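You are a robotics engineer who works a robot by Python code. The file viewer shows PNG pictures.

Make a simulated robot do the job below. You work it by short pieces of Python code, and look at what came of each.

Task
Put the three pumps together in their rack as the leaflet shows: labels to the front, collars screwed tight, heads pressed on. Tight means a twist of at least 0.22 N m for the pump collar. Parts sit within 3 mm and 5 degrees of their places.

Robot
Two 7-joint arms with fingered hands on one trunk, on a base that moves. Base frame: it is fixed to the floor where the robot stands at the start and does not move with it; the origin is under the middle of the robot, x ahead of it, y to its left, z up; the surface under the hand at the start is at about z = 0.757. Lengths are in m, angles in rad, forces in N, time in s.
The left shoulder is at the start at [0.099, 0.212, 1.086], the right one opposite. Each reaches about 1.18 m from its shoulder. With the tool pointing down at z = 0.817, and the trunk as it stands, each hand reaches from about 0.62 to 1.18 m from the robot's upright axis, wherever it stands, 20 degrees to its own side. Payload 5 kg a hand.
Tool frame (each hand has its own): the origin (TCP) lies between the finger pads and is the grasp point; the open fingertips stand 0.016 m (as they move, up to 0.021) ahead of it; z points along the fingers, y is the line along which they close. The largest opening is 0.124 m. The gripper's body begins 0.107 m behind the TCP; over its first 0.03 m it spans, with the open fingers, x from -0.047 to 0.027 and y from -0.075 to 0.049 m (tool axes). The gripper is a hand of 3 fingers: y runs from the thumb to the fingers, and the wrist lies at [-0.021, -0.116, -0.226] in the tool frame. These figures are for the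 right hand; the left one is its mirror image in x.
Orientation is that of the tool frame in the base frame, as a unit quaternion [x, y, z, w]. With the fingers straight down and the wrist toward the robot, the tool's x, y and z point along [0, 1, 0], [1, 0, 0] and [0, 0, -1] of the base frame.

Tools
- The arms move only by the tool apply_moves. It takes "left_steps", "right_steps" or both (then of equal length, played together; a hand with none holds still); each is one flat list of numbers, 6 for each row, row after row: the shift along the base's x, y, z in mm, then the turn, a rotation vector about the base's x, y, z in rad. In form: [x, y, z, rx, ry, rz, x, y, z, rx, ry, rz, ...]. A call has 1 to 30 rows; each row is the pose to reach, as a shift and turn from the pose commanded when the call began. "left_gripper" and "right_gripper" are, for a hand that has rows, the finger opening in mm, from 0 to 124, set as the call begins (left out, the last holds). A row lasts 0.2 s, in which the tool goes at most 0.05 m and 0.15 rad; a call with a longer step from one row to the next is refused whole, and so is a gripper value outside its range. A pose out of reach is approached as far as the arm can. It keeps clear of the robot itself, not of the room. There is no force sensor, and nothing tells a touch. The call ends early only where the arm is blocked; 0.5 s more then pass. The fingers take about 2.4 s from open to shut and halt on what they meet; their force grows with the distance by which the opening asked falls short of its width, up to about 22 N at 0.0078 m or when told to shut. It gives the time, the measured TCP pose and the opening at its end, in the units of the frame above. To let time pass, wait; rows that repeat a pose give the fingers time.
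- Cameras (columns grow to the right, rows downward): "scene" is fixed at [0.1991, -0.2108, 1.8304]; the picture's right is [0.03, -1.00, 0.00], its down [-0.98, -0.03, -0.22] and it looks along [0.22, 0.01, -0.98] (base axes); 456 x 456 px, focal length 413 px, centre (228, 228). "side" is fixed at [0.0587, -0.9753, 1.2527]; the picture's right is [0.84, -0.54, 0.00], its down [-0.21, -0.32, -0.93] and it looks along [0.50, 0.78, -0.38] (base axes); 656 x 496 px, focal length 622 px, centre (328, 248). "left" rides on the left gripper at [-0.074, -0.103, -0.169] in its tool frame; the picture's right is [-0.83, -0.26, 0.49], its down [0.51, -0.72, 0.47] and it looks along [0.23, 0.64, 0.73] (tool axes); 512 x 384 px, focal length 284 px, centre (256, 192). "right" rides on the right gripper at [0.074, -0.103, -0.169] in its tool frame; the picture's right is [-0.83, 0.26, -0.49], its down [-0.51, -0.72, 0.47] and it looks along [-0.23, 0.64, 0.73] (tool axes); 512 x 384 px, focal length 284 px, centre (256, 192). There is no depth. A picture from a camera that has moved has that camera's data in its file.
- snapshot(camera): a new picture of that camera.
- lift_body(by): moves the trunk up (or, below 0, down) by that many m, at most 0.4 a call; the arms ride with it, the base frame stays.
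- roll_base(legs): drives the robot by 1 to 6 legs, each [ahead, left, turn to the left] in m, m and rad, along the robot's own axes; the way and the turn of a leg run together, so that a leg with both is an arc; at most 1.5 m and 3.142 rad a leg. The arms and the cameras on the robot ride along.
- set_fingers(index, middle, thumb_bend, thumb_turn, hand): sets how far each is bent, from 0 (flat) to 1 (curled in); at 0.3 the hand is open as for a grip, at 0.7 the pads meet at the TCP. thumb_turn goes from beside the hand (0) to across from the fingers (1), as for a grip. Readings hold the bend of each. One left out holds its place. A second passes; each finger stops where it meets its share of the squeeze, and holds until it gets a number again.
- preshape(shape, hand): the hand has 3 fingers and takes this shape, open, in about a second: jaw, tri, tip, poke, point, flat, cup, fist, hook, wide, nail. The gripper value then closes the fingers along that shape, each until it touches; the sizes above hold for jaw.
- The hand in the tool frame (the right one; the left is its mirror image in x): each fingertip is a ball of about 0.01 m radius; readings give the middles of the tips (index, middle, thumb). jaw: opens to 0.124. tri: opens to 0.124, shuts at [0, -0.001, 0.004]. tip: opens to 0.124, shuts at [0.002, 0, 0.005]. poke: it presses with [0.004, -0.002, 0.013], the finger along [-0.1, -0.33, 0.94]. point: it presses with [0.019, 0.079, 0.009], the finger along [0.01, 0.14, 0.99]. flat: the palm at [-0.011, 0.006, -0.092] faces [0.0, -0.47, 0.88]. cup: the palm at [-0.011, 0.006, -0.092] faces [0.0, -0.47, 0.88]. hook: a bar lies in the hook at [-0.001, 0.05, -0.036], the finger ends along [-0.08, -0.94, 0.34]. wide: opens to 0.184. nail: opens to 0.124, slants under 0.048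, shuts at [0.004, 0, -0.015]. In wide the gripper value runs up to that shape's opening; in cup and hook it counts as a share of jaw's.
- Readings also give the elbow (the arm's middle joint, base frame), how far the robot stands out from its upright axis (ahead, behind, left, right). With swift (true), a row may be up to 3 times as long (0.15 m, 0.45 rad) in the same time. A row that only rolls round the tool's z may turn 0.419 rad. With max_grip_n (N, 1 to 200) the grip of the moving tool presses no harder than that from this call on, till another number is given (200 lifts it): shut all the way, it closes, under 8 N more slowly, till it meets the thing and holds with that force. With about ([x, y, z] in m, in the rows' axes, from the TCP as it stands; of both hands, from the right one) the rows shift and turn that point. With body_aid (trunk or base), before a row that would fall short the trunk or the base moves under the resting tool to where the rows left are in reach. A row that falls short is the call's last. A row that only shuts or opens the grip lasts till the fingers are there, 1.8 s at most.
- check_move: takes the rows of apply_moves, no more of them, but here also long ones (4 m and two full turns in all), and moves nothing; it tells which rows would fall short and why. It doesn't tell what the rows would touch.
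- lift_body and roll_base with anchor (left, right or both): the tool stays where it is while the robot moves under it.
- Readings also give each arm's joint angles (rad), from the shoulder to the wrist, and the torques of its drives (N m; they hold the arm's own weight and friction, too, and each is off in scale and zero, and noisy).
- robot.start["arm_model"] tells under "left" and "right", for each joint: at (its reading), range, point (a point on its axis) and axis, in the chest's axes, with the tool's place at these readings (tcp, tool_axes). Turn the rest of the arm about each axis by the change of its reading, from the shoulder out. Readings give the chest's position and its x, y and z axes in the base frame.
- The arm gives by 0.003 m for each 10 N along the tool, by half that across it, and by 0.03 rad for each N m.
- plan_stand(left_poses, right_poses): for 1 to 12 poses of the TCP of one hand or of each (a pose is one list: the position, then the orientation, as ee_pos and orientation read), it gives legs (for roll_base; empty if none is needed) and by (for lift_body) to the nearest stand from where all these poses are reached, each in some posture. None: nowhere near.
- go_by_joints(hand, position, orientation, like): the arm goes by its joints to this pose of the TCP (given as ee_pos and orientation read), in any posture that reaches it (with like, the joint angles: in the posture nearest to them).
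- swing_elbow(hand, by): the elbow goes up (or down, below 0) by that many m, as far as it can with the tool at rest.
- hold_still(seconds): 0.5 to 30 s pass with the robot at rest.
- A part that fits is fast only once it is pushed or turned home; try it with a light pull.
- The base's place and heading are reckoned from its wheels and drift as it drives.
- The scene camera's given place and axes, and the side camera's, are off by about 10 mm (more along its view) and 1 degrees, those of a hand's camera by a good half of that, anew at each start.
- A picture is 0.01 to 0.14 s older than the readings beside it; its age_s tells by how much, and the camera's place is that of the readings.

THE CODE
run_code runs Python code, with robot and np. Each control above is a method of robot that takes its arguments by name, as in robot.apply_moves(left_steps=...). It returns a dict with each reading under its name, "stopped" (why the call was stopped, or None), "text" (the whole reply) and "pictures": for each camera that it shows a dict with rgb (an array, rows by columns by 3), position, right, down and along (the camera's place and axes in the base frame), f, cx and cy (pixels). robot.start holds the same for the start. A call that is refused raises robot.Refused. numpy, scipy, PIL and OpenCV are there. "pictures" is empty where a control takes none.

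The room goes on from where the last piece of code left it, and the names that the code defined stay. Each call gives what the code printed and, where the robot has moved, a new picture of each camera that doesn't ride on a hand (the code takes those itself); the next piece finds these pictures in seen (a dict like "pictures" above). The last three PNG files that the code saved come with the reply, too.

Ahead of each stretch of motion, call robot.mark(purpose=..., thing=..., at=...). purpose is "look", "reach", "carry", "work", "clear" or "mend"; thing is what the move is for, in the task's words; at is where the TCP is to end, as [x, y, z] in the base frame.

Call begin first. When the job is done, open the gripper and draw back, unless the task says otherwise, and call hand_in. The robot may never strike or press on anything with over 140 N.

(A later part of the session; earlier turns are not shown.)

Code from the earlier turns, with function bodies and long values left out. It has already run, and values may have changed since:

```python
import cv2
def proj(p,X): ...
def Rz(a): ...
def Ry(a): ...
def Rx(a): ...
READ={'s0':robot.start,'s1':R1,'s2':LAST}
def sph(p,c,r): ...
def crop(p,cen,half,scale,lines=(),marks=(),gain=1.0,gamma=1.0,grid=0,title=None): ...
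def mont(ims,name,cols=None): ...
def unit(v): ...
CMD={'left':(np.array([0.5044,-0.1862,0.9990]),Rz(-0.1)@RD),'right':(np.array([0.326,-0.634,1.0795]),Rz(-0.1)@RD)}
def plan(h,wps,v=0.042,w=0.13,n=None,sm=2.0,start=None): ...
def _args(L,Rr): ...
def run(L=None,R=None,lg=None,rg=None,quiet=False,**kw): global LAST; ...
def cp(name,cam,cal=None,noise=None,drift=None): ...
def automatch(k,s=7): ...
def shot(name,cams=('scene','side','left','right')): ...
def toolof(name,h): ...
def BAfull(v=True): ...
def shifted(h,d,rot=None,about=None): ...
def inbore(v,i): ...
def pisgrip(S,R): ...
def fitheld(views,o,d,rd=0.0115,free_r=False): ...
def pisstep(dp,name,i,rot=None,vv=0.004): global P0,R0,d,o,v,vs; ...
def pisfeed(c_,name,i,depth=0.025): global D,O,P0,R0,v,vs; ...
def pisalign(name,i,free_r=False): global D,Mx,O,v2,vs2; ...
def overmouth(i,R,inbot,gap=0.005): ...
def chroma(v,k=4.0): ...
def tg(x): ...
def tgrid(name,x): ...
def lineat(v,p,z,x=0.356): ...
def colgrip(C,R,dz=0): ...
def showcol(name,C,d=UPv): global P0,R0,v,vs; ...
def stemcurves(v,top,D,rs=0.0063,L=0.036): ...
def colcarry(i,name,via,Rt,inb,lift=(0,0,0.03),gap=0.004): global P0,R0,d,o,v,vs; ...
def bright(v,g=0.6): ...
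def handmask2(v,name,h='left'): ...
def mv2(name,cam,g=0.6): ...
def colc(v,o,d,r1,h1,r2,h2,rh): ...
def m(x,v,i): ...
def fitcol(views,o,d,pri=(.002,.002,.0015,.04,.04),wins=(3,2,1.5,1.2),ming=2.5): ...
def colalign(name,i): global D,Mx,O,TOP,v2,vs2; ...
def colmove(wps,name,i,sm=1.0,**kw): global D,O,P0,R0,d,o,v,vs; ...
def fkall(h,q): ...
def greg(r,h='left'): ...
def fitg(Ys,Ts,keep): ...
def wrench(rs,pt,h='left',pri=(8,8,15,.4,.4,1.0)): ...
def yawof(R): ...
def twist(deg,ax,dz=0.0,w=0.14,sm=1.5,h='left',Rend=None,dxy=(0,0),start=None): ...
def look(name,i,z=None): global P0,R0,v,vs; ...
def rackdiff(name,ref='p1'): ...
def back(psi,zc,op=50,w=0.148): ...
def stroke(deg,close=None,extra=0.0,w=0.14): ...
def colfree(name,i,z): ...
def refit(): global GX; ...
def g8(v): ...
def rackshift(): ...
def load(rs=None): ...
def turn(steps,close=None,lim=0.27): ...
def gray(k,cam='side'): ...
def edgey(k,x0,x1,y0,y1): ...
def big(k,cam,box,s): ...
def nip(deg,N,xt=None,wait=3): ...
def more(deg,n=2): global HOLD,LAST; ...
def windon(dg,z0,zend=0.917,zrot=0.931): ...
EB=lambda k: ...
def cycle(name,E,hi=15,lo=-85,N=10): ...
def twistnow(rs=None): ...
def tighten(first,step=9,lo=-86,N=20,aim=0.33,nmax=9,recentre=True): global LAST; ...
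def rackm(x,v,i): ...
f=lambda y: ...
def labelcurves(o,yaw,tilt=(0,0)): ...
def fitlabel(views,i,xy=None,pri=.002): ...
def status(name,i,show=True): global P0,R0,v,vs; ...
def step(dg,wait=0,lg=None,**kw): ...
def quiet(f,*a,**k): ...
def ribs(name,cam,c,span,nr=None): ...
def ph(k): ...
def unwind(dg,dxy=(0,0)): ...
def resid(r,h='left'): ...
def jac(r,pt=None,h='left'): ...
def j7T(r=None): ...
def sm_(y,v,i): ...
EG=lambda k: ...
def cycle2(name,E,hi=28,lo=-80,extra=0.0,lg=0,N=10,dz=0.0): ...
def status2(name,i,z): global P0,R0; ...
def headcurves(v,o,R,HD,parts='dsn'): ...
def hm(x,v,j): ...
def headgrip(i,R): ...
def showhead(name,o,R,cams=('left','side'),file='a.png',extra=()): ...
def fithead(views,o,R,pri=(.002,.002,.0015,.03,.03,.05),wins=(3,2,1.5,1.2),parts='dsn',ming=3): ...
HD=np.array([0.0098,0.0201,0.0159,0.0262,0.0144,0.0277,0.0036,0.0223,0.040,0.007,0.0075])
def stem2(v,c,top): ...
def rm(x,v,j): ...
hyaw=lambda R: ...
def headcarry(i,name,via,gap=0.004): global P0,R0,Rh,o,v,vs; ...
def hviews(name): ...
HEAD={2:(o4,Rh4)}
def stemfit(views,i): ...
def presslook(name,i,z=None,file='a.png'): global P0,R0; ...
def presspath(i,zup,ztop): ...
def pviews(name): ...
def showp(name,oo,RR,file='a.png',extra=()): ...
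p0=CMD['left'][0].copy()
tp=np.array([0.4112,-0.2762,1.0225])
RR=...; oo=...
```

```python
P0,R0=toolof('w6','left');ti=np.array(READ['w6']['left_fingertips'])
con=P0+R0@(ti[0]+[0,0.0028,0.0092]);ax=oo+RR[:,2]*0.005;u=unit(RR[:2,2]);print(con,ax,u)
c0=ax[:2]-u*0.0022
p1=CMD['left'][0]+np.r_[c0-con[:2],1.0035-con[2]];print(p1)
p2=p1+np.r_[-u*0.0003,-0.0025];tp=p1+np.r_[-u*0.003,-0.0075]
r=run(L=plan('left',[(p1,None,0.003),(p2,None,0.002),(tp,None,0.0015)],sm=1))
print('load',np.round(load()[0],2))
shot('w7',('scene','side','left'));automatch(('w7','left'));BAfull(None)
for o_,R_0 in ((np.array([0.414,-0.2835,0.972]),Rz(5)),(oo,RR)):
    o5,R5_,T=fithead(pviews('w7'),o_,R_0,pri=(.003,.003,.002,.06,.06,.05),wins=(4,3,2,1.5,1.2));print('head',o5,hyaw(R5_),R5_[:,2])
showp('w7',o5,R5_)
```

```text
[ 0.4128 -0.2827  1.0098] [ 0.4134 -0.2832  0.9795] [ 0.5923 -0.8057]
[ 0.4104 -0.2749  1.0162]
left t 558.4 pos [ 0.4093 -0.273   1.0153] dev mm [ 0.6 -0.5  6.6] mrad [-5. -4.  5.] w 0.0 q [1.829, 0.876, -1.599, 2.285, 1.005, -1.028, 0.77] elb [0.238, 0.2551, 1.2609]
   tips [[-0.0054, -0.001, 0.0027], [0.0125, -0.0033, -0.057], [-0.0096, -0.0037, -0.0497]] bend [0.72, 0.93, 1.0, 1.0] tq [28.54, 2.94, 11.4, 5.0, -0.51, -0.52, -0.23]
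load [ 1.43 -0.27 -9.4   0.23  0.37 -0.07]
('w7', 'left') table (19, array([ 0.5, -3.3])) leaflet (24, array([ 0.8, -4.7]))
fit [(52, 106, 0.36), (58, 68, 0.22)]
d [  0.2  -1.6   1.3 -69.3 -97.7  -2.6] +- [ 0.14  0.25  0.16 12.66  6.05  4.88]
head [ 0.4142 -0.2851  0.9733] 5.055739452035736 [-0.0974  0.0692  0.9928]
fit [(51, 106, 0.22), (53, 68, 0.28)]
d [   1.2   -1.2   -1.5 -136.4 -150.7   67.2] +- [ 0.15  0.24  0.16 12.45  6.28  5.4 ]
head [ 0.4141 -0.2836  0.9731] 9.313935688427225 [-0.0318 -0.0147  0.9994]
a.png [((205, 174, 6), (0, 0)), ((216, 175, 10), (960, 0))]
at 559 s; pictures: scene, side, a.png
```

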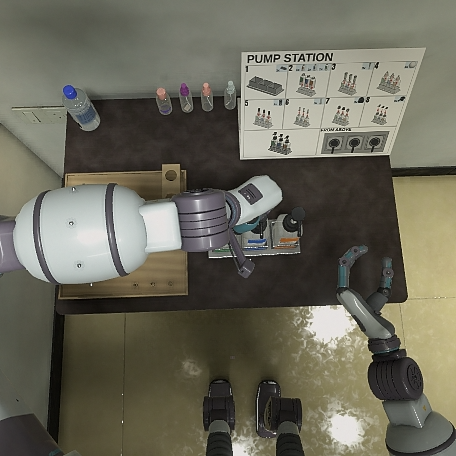

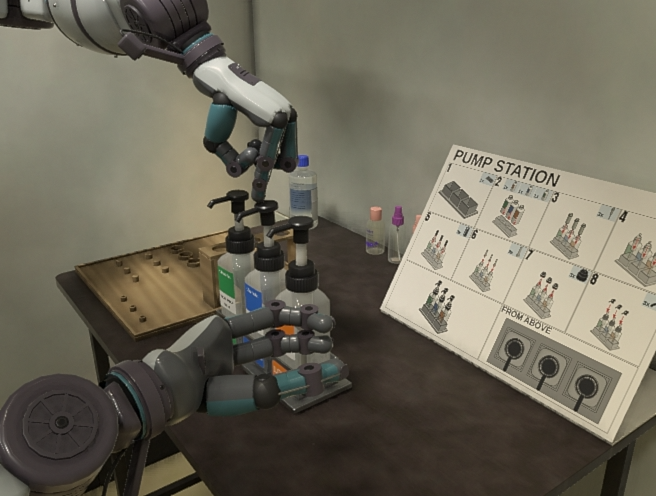

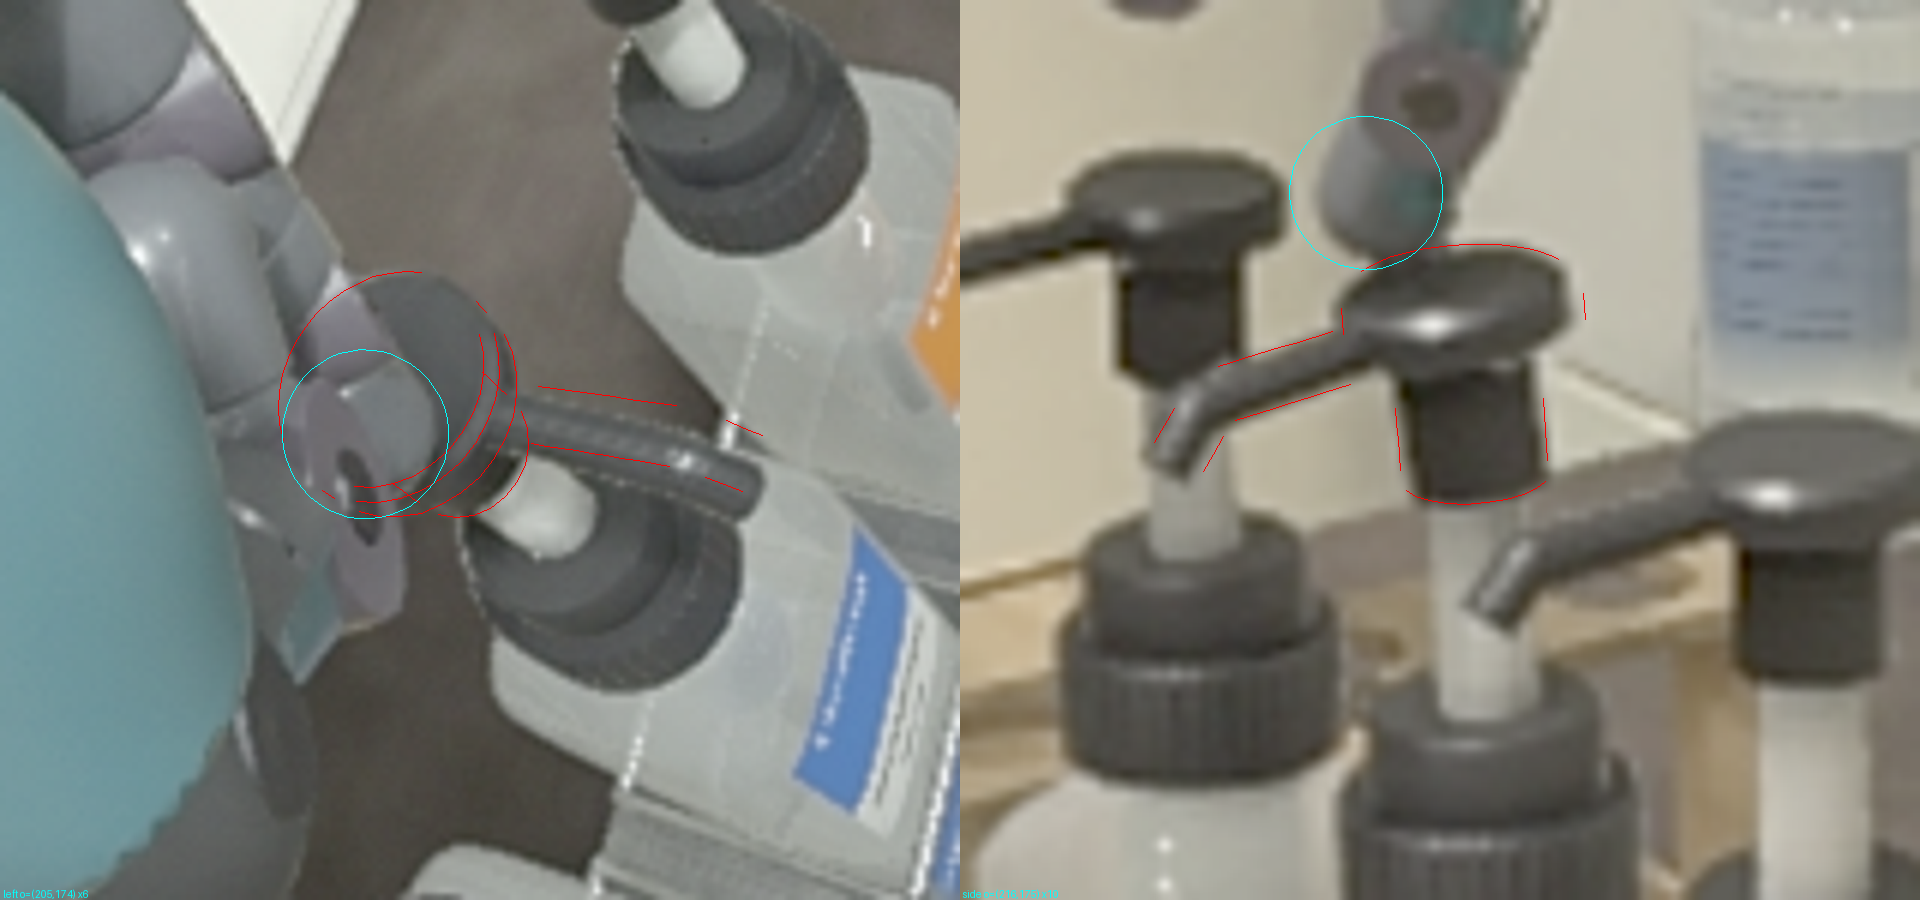

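```python
p0=CMD['left'][0].copy();print(p0)
p1=p0+np.r_[u*0.0022,0.003];p2=p0+np.r_[u*0.0027,0.0075];tp=np.array([0.4127,-0.2777,p0[2]+0.0095])
r=run(L=plan('left',[(p1,None,0.0015),(p2,None,0.003),(tp,None,0.003)],sm=1))
print('load',np.round(load()[0],2))
shot('w8',('scene','side','left'));automatch(('w8','left'));BAfull(None)
for o_,R_0 in ((np.array([0.414,-0.2835,0.9735]),Ry(-4)@Rx(-3)@Rz(5)),(np.array([0.414,-0.2835,0.9735]),Rz(5))):
    oo,RR,T=fithead(pviews('w8'),o_,R_0,pri=(.003,.003,.002,.06,.06,.05),wins=(4,3,2,1.5,1.2));print('head',oo,hyaw(RR),RR[:,2])
P0,R0=toolof('w8','left');ti=np.array(READ['w8']['left_fingertips'])
con=P0+R0@(ti[0]+[0,0.0028,0.0092]);print('contact',con,'top',oo+RR[:,2]*0.0277)
showp('w8',oo,RR,extra=[(np.array([oo-RR[:,2]*0.03,oo+RR[:,2]*0.04]),(0,255,0))])
```

```text
[ 0.4087 -0.2725  1.0087]
left t 561.1 pos [ 0.4133 -0.2775  1.0187] dev mm [0.6 0.2 0.5] mrad [0. 0. 3.] w 0.0 q [1.836, 0.862, -1.592, 2.274, 1.021, -1.04, 0.766] elb [0.2402, 0.2519, 1.2603]
   tips [[-0.0036, 0.0008, 0.0037], [0.0125, -0.0033, -0.057], [-0.0096, -0.0037, -0.0497]] bend [0.71, 0.93, 1.0, 1.0] tq [34.38, 3.04, 16.16, 5.59, -0.9, 0.66, -0.07]
load [ 1.26  0.6   0.76 -0.06  0.43 -0.2 ]
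('w8', 'left') table (20, array([ 0.3, -1.4])) leaflet (24, array([ 1.9, -3.2]))
fit [(72, 106, 0.16), (60, 68, 0.16)]
d [-0.5 -0.5 -1.1 36.8 25.7  6.3] +- [0.13 0.21 0.14 9.51 5.4  4.34]
head [ 0.4135 -0.284   0.9724] 5.2464727196544425 [-0.0442  0.0152  0.9989]
fit [(74, 106, 0.16), (60, 68, 0.16)]
d [ -0.5  -0.5  -1.1 -13.7 -43.2   4.3] +- [0.13 0.2  0.14 9.45 5.4  4.37]
head [ 0.4135 -0.284   0.9724] 5.265971606044935 [-0.0432  0.0136  0.999 ]
contact [ 0.414  -0.2818  1.0058] top [ 0.4123 -0.2836  1.    ]
a.png [((211, 182, 6), (0, 0)), ((216, 176, 10), (960, 0))]
at 561 s; pictures: scene, side, a.png
```

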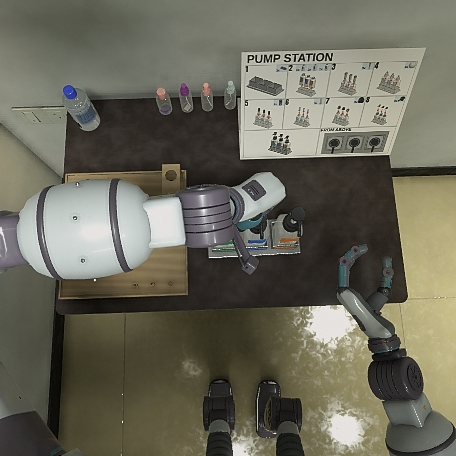

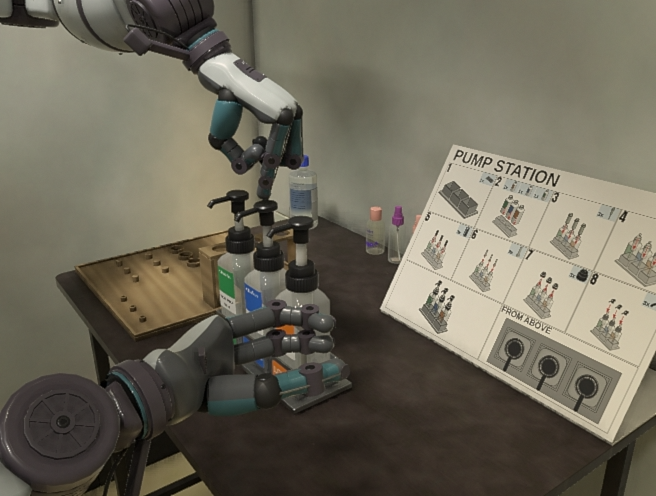

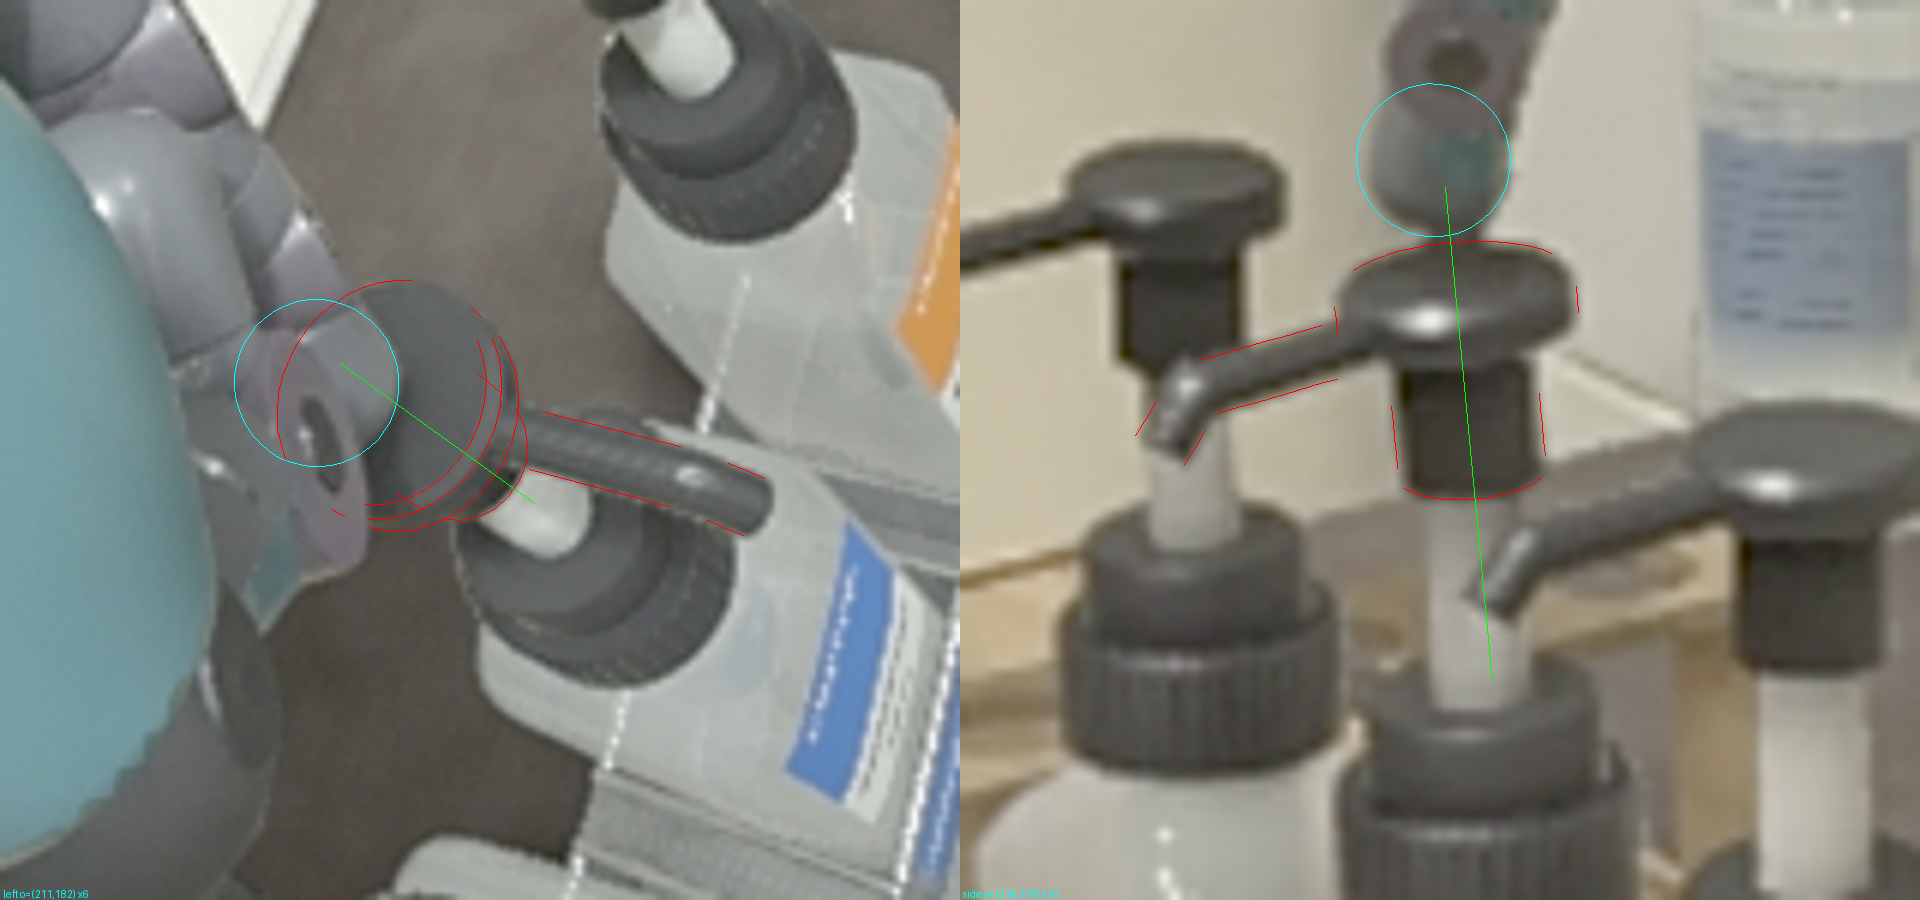

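```python
p0=CMD['left'][0].copy()
p1=p0+[-0.0002,-0.0014,-0.004];tp=np.r_[p1[:2]+[0,0.0008],0.9958]
robot.mark(purpose='work',thing='pump head',at=[float(x) for x in tp])
r=run(L=plan('left',[(p1,None,0.003),(tp,None,0.003)],sm=1))
print('load',np.round(load()[0],2))
shot('w9',('scene','side','left'));automatch(('w9','left'));BAfull(None)
print('load at picture',np.round(load([READ['w9']])[0],2))
for o_,R_0 in ((np.array([0.414,-0.2835,0.972]),Rz(5)),(np.array([0.414,-0.2835,0.968]),Rz(5))):
    oo,RR,T=fithead(pviews('w9'),o_,R_0,pri=(.003,.003,.002,.06,.06,.05),wins=(4,3,2,1.5,1.2));print('head',oo,hyaw(RR),RR[:,2])
showp('w9',oo,RR)
```

```text
left t 563.4 pos [ 0.4128 -0.2807  1.0091] dev mm [ 0.3 -2.4 13.3] mrad [-13. -10.   1.] w 0.0 q [1.826, 0.862, -1.607, 2.272, 0.988, -1.012, 0.78] elb [0.2394, 0.2472, 1.257]
   tips [[-0.0047, -0.0003, 0.0035], [0.0125, -0.0033, -0.057], [-0.0093, -0.0054, -0.0493]] bend [0.71, 0.93, 1.0, 1.0] tq [19.2, 4.63, 1.2, 5.52, 0.57, -2.31, -0.56]
load [ -1.99   2.62 -27.9   -0.54  -0.25  -0.12]
('w9', 'left') table (18, array([ 0.3, -1.2])) leaflet (23, array([ 1.8, -3.3]))
load at picture [ -1.99   2.62 -27.9   -0.54  -0.25  -0.12]
fit [(63, 106, 0.19), (54, 68, 0.23)]
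d [ -1.6   1.1  -4.6  85.9 -55.2  -7.8] +- [ 0.13  0.23  0.18 11.12  6.16  4.26]
head [ 0.4124 -0.2824  0.9674] 4.405981945921568 [-0.0555 -0.0855  0.9948]
fit [(58, 106, 0.23), (54, 68, 0.22)]
d [ -1.6   0.9  -0.7  78.6 -53.5  -9.5] +- [ 0.13  0.27  0.19 12.47  6.3   4.49]
head [ 0.4124 -0.2826  0.9673] 4.329386772414893 [-0.0538 -0.0782  0.9955]
a.png [((207, 187, 6), (0, 0)), ((215, 179, 10), (960, 0))]
at 564 s; pictures: scene, side, a.png
```

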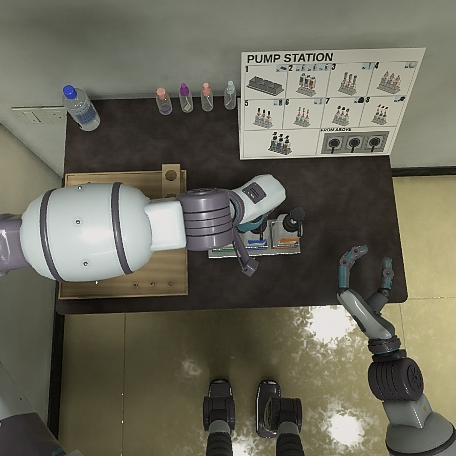

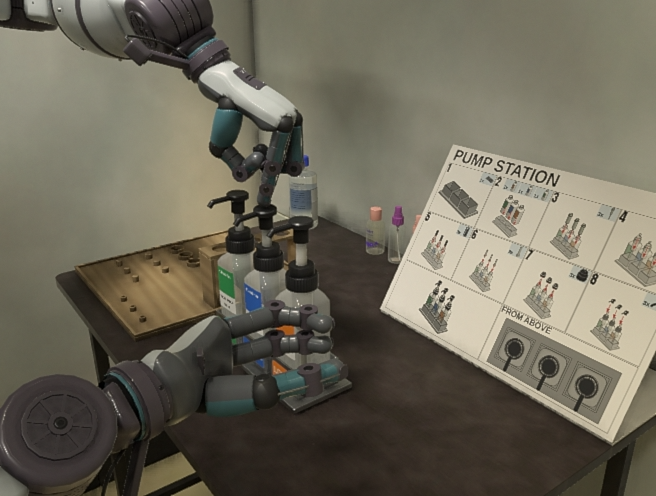

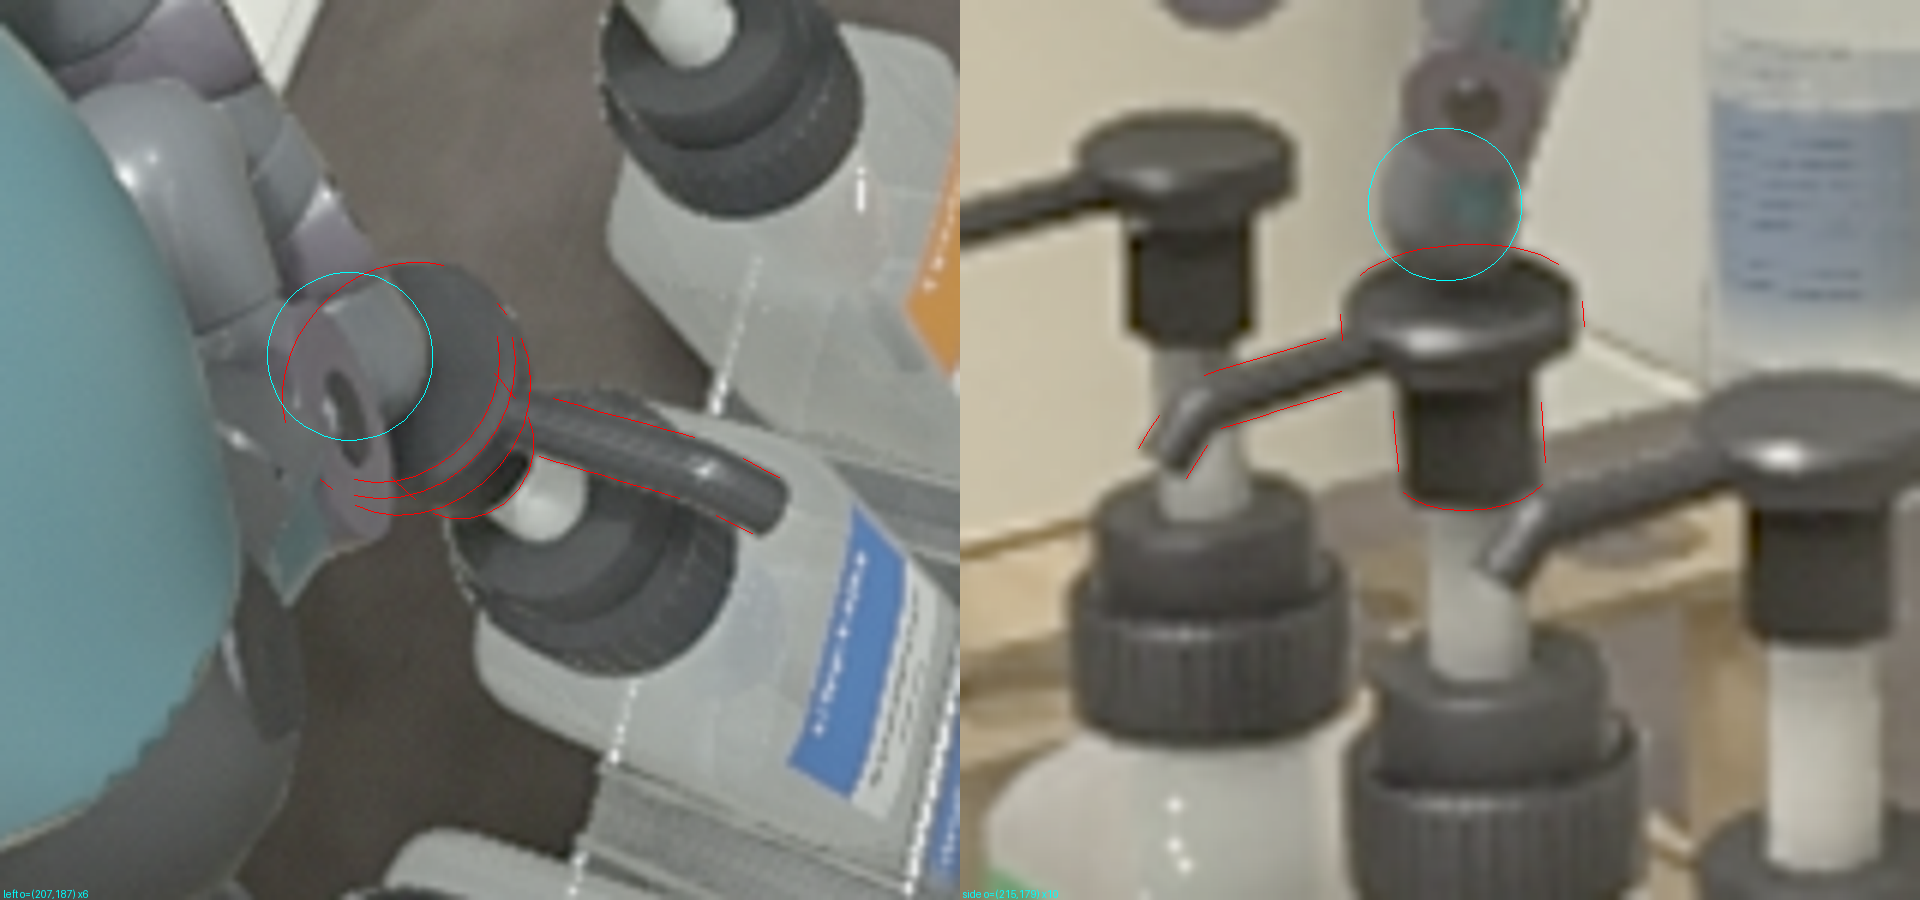

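```python
tp,Rt=shifted('left',[0.0024,0.0018,0])
r=run(L=plan('left',[(tp,None,0.0015)],sm=1))
print('load',np.round(load()[0],2))
shot('x1',('scene','side','left'));automatch(('x1','left'));BAfull(None)
for o_,R_0 in ((oo,RR),(np.array([0.4135,-0.2835,0.9675]),Rz(4.5))):
    o5,R5_,T=fithead(pviews('x1'),o_,R_0,pri=(.003,.003,.002,.06,.06,.05),wins=(4,3,2,1.5,1.2));print('head',o5,hyaw(R5_),R5_[:,2])
showp('x1',o5,R5_)
```

```text
left t 564.8 pos [ 0.4152 -0.2782  1.0095] dev mm [ 0.3 -1.7 13.7] mrad [-14.  -8.   1.] w 0.0 q [1.827, 0.866, -1.607, 2.269, 0.993, -1.009, 0.773] elb [0.2396, 0.2481, 1.2573]
   tips [[-0.0049, 0.0012, 0.0038], [0.0125, -0.0033, -0.057], [-0.009, -0.0044, -0.0498]] bend [0.71, 0.93, 1.0, 1.0] tq [19.75, 5.15, 2.06, 3.93, 0.15, -2.42, -0.58]
load [  0.76   2.85 -27.51  -0.51   0.    -0.18]
('x1', 'left') table (18, array([-0.4, -1.3])) leaflet (23, array([ 1.7, -2.6]))
fit [(67, 106, 0.16), (57, 68, 0.22)]
d [ 0.8  1.1 -0.3  7.2 49.4  6.2] +- [0.13 0.21 0.17 9.73 5.74 4.23]
head [ 0.4132 -0.2815  0.967 ] 4.662723218834209 [-0.0041 -0.0855  0.9963]
fit [(65, 106, 0.18), (57, 68, 0.23)]
d [-0.4  1.9 -0.6 81.8 -3.1  3.6] +- [ 0.13  0.23  0.17 10.11  5.82  4.3 ]
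head [ 0.4131 -0.2816  0.9669] 4.682917410317974 [-0.003  -0.0817  0.9967]
a.png [((209, 187, 6), (0, 0)), ((215, 179, 10), (960, 0))]
at 566 s; pictures: scene, side, a.png
```

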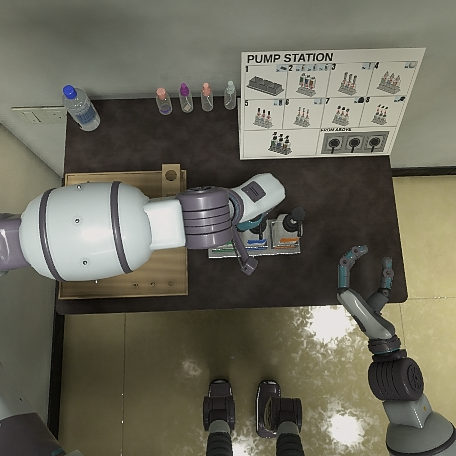

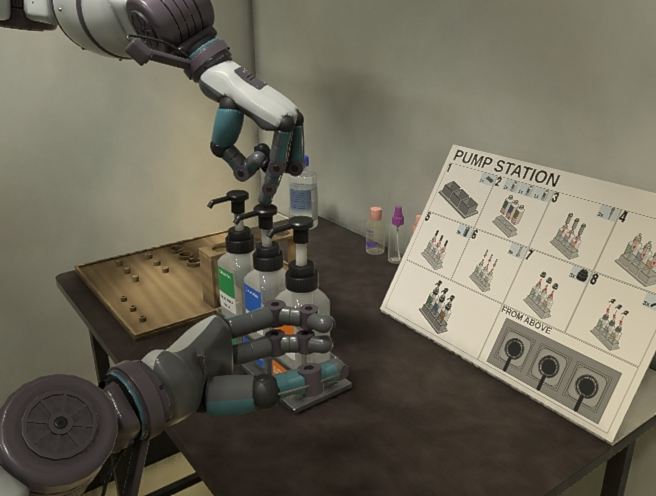

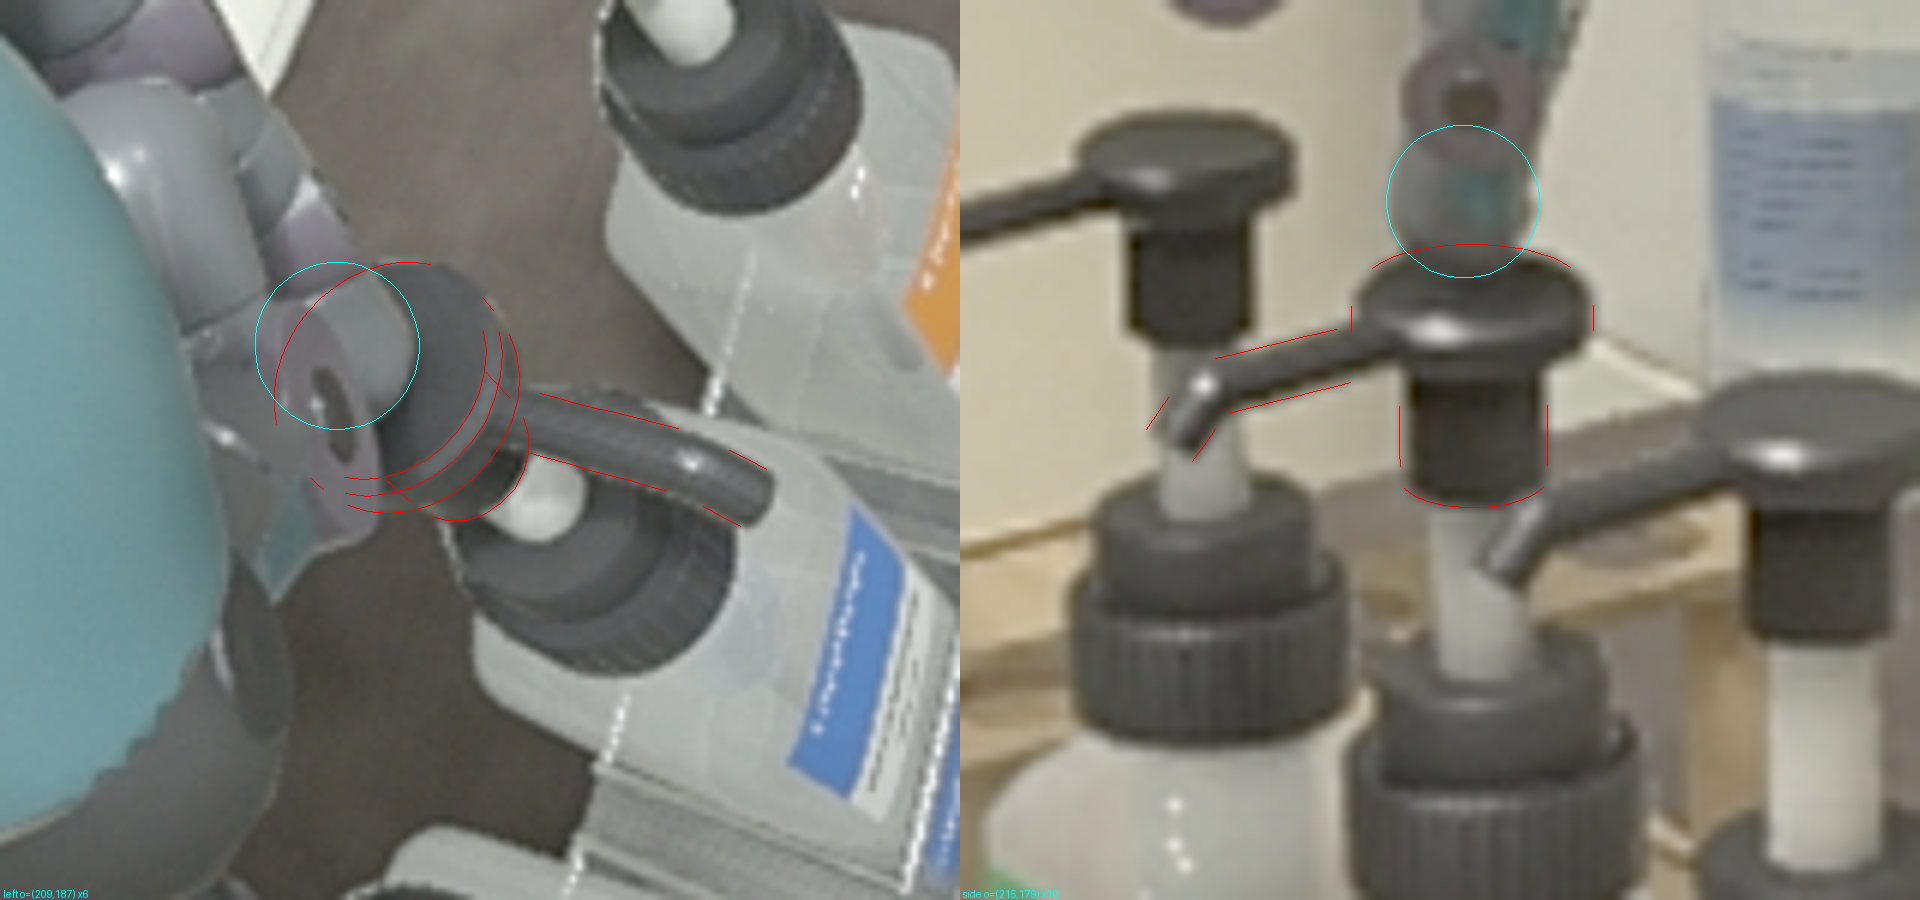

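```python
p0=CMD['left'][0].copy();tp=np.r_[p0[:2]+[-0.001,0.0005],1.016]
robot.mark(purpose='clear',thing='pump head',at=[float(x) for x in tp])
r=run(L=plan('left',[(tp,None,0.005)],sm=1))
print('load',np.round(load()[0],2))
shot('x2',('scene','side','left'));automatch(('x2','left'));BAfull(None)
for o_,R_0 in ((o5,R5_),(np.array([0.4135,-0.2835,0.9678]),Rz(4.5))):
    oo,RR,T=fithead(pviews('x2'),o_,R_0,pri=(.003,.003,.002,.06,.06,.05),wins=(4,3,2,1.5,1.2));print('head',oo,hyaw(RR),RR[:,2])
P0,R0=toolof('x2','left');ti=np.array(READ['x2']['left_fingertips'])
con=P0+R0@(ti[0]+[0,0.0028,0.0092]);print('contact',con,'top',oo+RR[:,2]*0.0277)
showp('x2',oo,RR,extra=[(np.array([oo-RR[:,2]*0.03,oo+RR[:,2]*0.04]),(0,255,0))])
```

```text
left t 567.6 pos [ 0.4141 -0.2759  1.0159] dev mm [ 0.2  0.1 -0.1] mrad [ 3. -1.  5.] w 0.0 q [1.841, 0.864, -1.597, 2.272, 1.021, -1.033, 0.766] elb [0.2439, 0.2479, 1.263]
   tips [[-0.004, 0.0019, 0.004], [0.0125, -0.0033, -0.057], [-0.0097, -0.0042, -0.0503]] bend [0.71, 0.93, 1.0, 1.0] tq [34.69, 2.34, 16.0, 6.3, -1.08, 0.66, -0.08]
load [ 0.22 -0.62  0.69  0.21  0.01  0.04]
('x2', 'left') table (18, array([-0.7, -1.1])) leaflet (24, array([ 0.7, -2.3]))
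fit [(77, 106, 0.14), (66, 68, 0.19)]
d [  0.4  -1.5   0.7 -51.7  22.7 -27.1] +- [0.13 0.2  0.13 8.84 5.05 4.34]
head [ 0.4135 -0.2831  0.9676] 3.121139257755392 [ 0.0182 -0.0304  0.9994]
fit [(76, 106, 0.15), (66, 68, 0.19)]
d [  0.    0.4  -0.2  28.6  18.5 -24. ] +- [0.13 0.2  0.13 8.84 5.04 4.34]
head [ 0.4135 -0.2831  0.9676] 3.139235273097006 [ 0.0182 -0.0288  0.9994]
contact [ 0.4158 -0.2819  1.0037] top [ 0.414  -0.2839  0.9953]
a.png [((213, 184, 6), (0, 0)), ((216, 179, 10), (960, 0))]
at 568 s; pictures: scene, side, a.png
```

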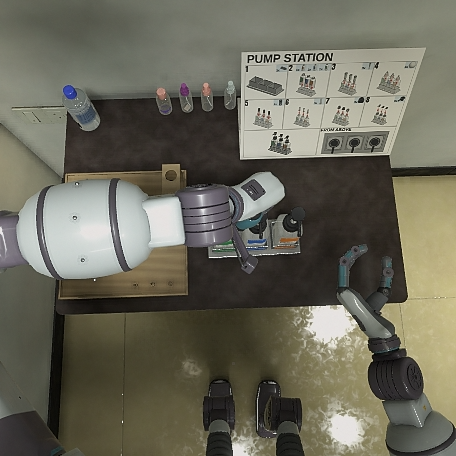

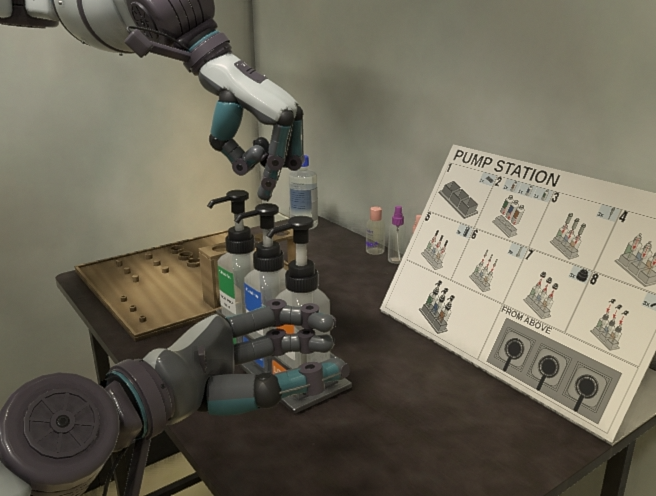

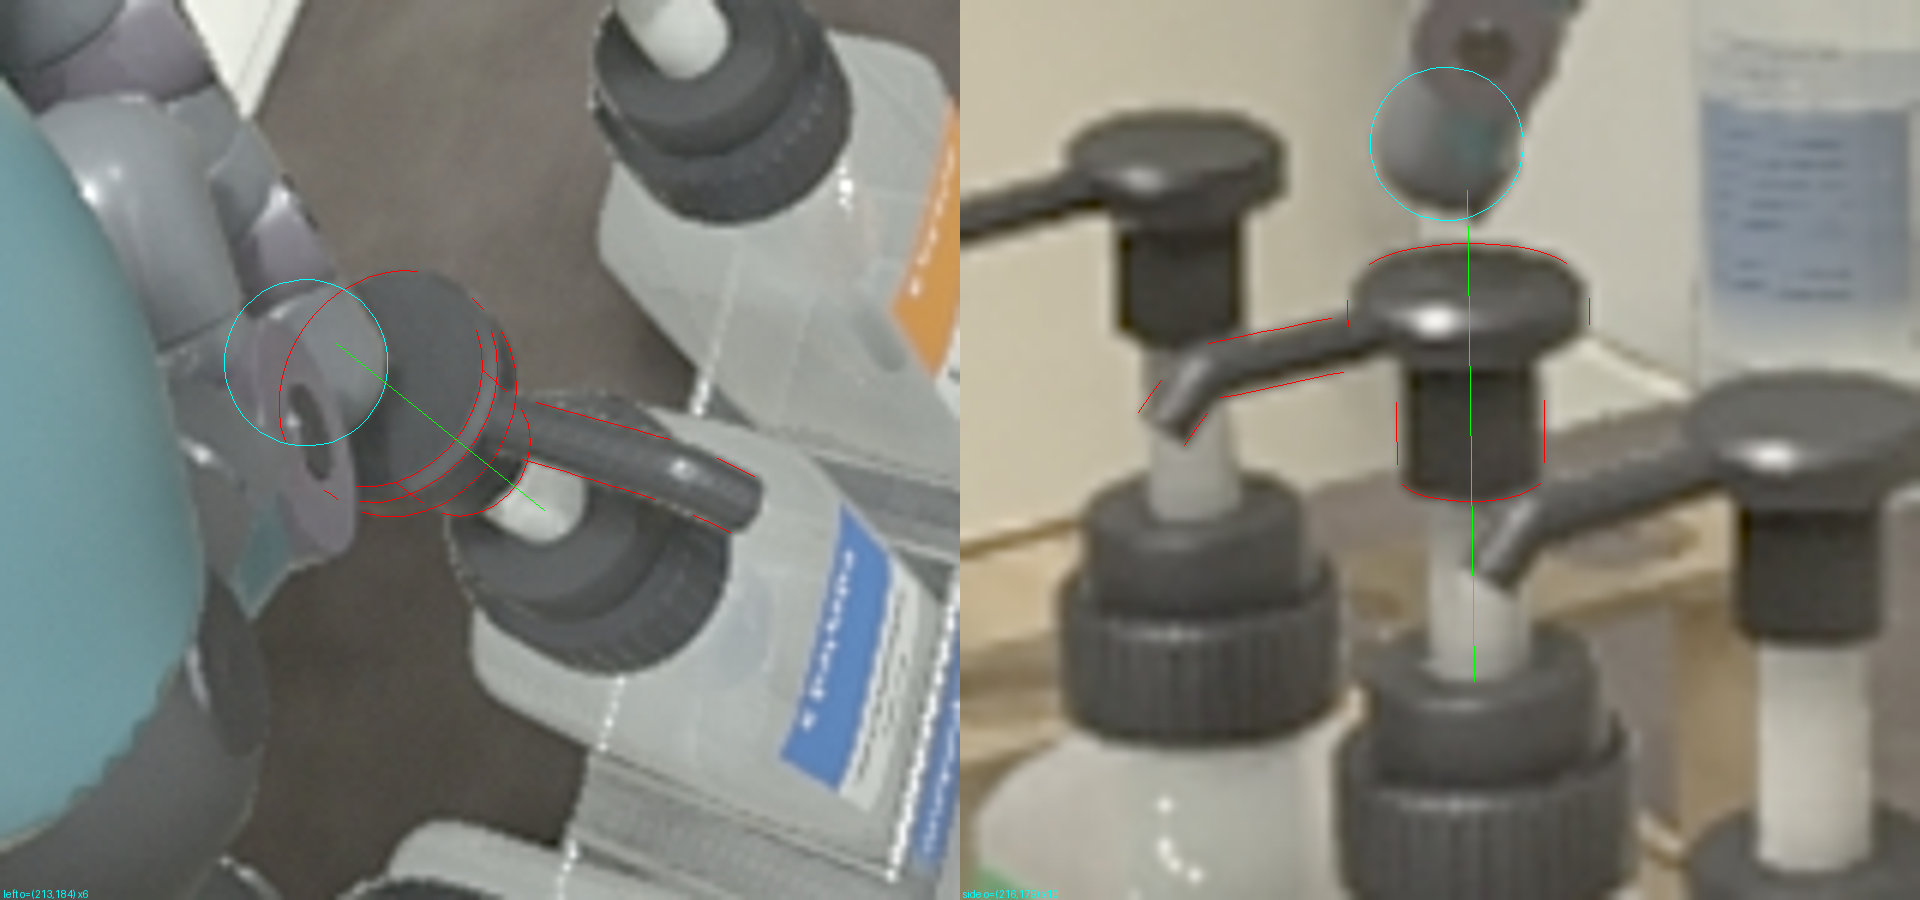

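```python
HEAD[1]=(oo,RR)
vv=[bright(cp('x2',c_),.8) for c_ in('left','side')]
for w in vv:w['mask']=np.ones(w['rgb'].shape[:2],bool)
o6,R6,T=fithead(vv,*HEAD[2],pri=(.002,.002,.001,.02,.02,.05),wins=(3,2,1.5,1.2));print('orange',o6,hyaw(R6),R6[:,2],o6+R6[:,2]*0.0277)
c=(o6+R6[:,2]*0.008)[:2]*0.5+HEAD[2][0][:2]*0.5;print(c)
p0=CMD['left'][0].copy();xy=c+[-0.0003,0.0085]
PL=plan('left',[(np.r_[p0[:2]+(xy-p0[:2])*0.2,1.0235],None,0.018),(np.r_[xy+(p0[:2]-xy)*0.08,1.0235],None,0.03),(np.r_[xy,1.017],None,0.004),(np.r_[xy,1.011],None,0.003),(np.r_[xy+[0.0008,0.0015],0.9958],None,0.003)],sm=1)
print(np.round([p for p,_ in PL],4))
ck=robot.check_move(**_args(PL,None));assert 'every row' in ck['text'],ck['text']
robot.mark(purpose='work',thing='pump head',at=[float(x) for x in PL[-1][0]])
r=run(L=PL)
print('load',np.round(load()[0],2))
shot('x3',('scene','side','left'));automatch(('x3','left'));BAfull(None)
for z in (0.972,0.9675):
    o5,R5_,T=fithead(pviews('x3'),np.r_[c,z],Rz(4),pri=(.003,.003,.002,.06,.06,.05),wins=(4,3,2,1.5,1.2));print('head',o5,hyaw(R5_),R5_[:,2])
showp('x3',o5,R5_)
```

```text
fit [(94, 106, 0.19), (67, 68, 0.2)]
d [ -0.3  -0.5   0.2   6.3  -7.2 -11. ] +- [0.12 0.18 0.11 7.21 4.58 4.32]
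orange [ 0.4186 -0.3635  0.9722] 3.0101619741736116 [-0.0004 -0.0289  0.9996] [ 0.4186 -0.3643  0.9999]
[ 0.4188 -0.3634]
[[ 0.4143 -0.2833  1.0195]
 [ 0.4155 -0.3044  1.0235]
 [ 0.4172 -0.3326  1.0235]
 [ 0.4181 -0.3495  1.0223]
 [ 0.4183 -0.3523  1.0196]
 [ 0.4184 -0.3545  1.0169]
 [ 0.4185 -0.3549  1.0141]
 [ 0.4185 -0.3548  1.0112]
 [ 0.4186 -0.3546  1.0084]
 [ 0.4187 -0.3543  1.0056]
 [ 0.4189 -0.3541  1.0028]
 [ 0.419  -0.3538  0.9999]
 [ 0.4192 -0.3535  0.9971]
 [ 0.4193 -0.3534  0.9958]]
left t 570.9 pos [ 0.4193 -0.3542  1.0092] dev mm [ 0.  -0.8 13.4] mrad [-12.  -7.   5.] w 0.0 q [1.824, 0.684, -1.597, 2.204, 0.944, -1.08, 0.883] elb [0.2968, 0.1853, 1.2509]
   tips [[-0.0056, -0.001, 0.0021], [0.0125, -0.0033, -0.057], [-0.0092, -0.0053, -0.0493]] bend [0.71, 0.93, 1.0, 1.0] tq [23.45, 4.54, 1.61, 5.14, 0.71, -2.25, -0.55]
load [ -1.07   3.22 -26.4   -0.46  -0.03  -0.15]
('x3', 'left') table (21, array([-0.4, -2.3])) leaflet (11, array([ 0.3, -3.4]))
fit [(67, 106, 0.22), (61, 68, 0.27)]
d [ -1.1   0.3  -4.9 -32.9 -15.5  57.4] +- [0.13 0.23 0.16 9.8  5.59 4.16]
head [ 0.4176 -0.3631  0.9671] 7.298695854205578 [-0.0165  0.0325  0.9993]
fit [(66, 106, 0.24), (61, 68, 0.27)]
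d [ -1.1   0.2  -0.4 -34.1 -14.   55.8] +- [0.14 0.23 0.15 9.88 5.63 4.21]
head [ 0.4176 -0.3632  0.9671] 7.205938269697824 [-0.0149  0.0337  0.9993]
a.png [((211, 181, 6), (0, 0)), ((249, 197, 10), (960, 0))]
at 572 s; pictures: scene, side, a.png
```

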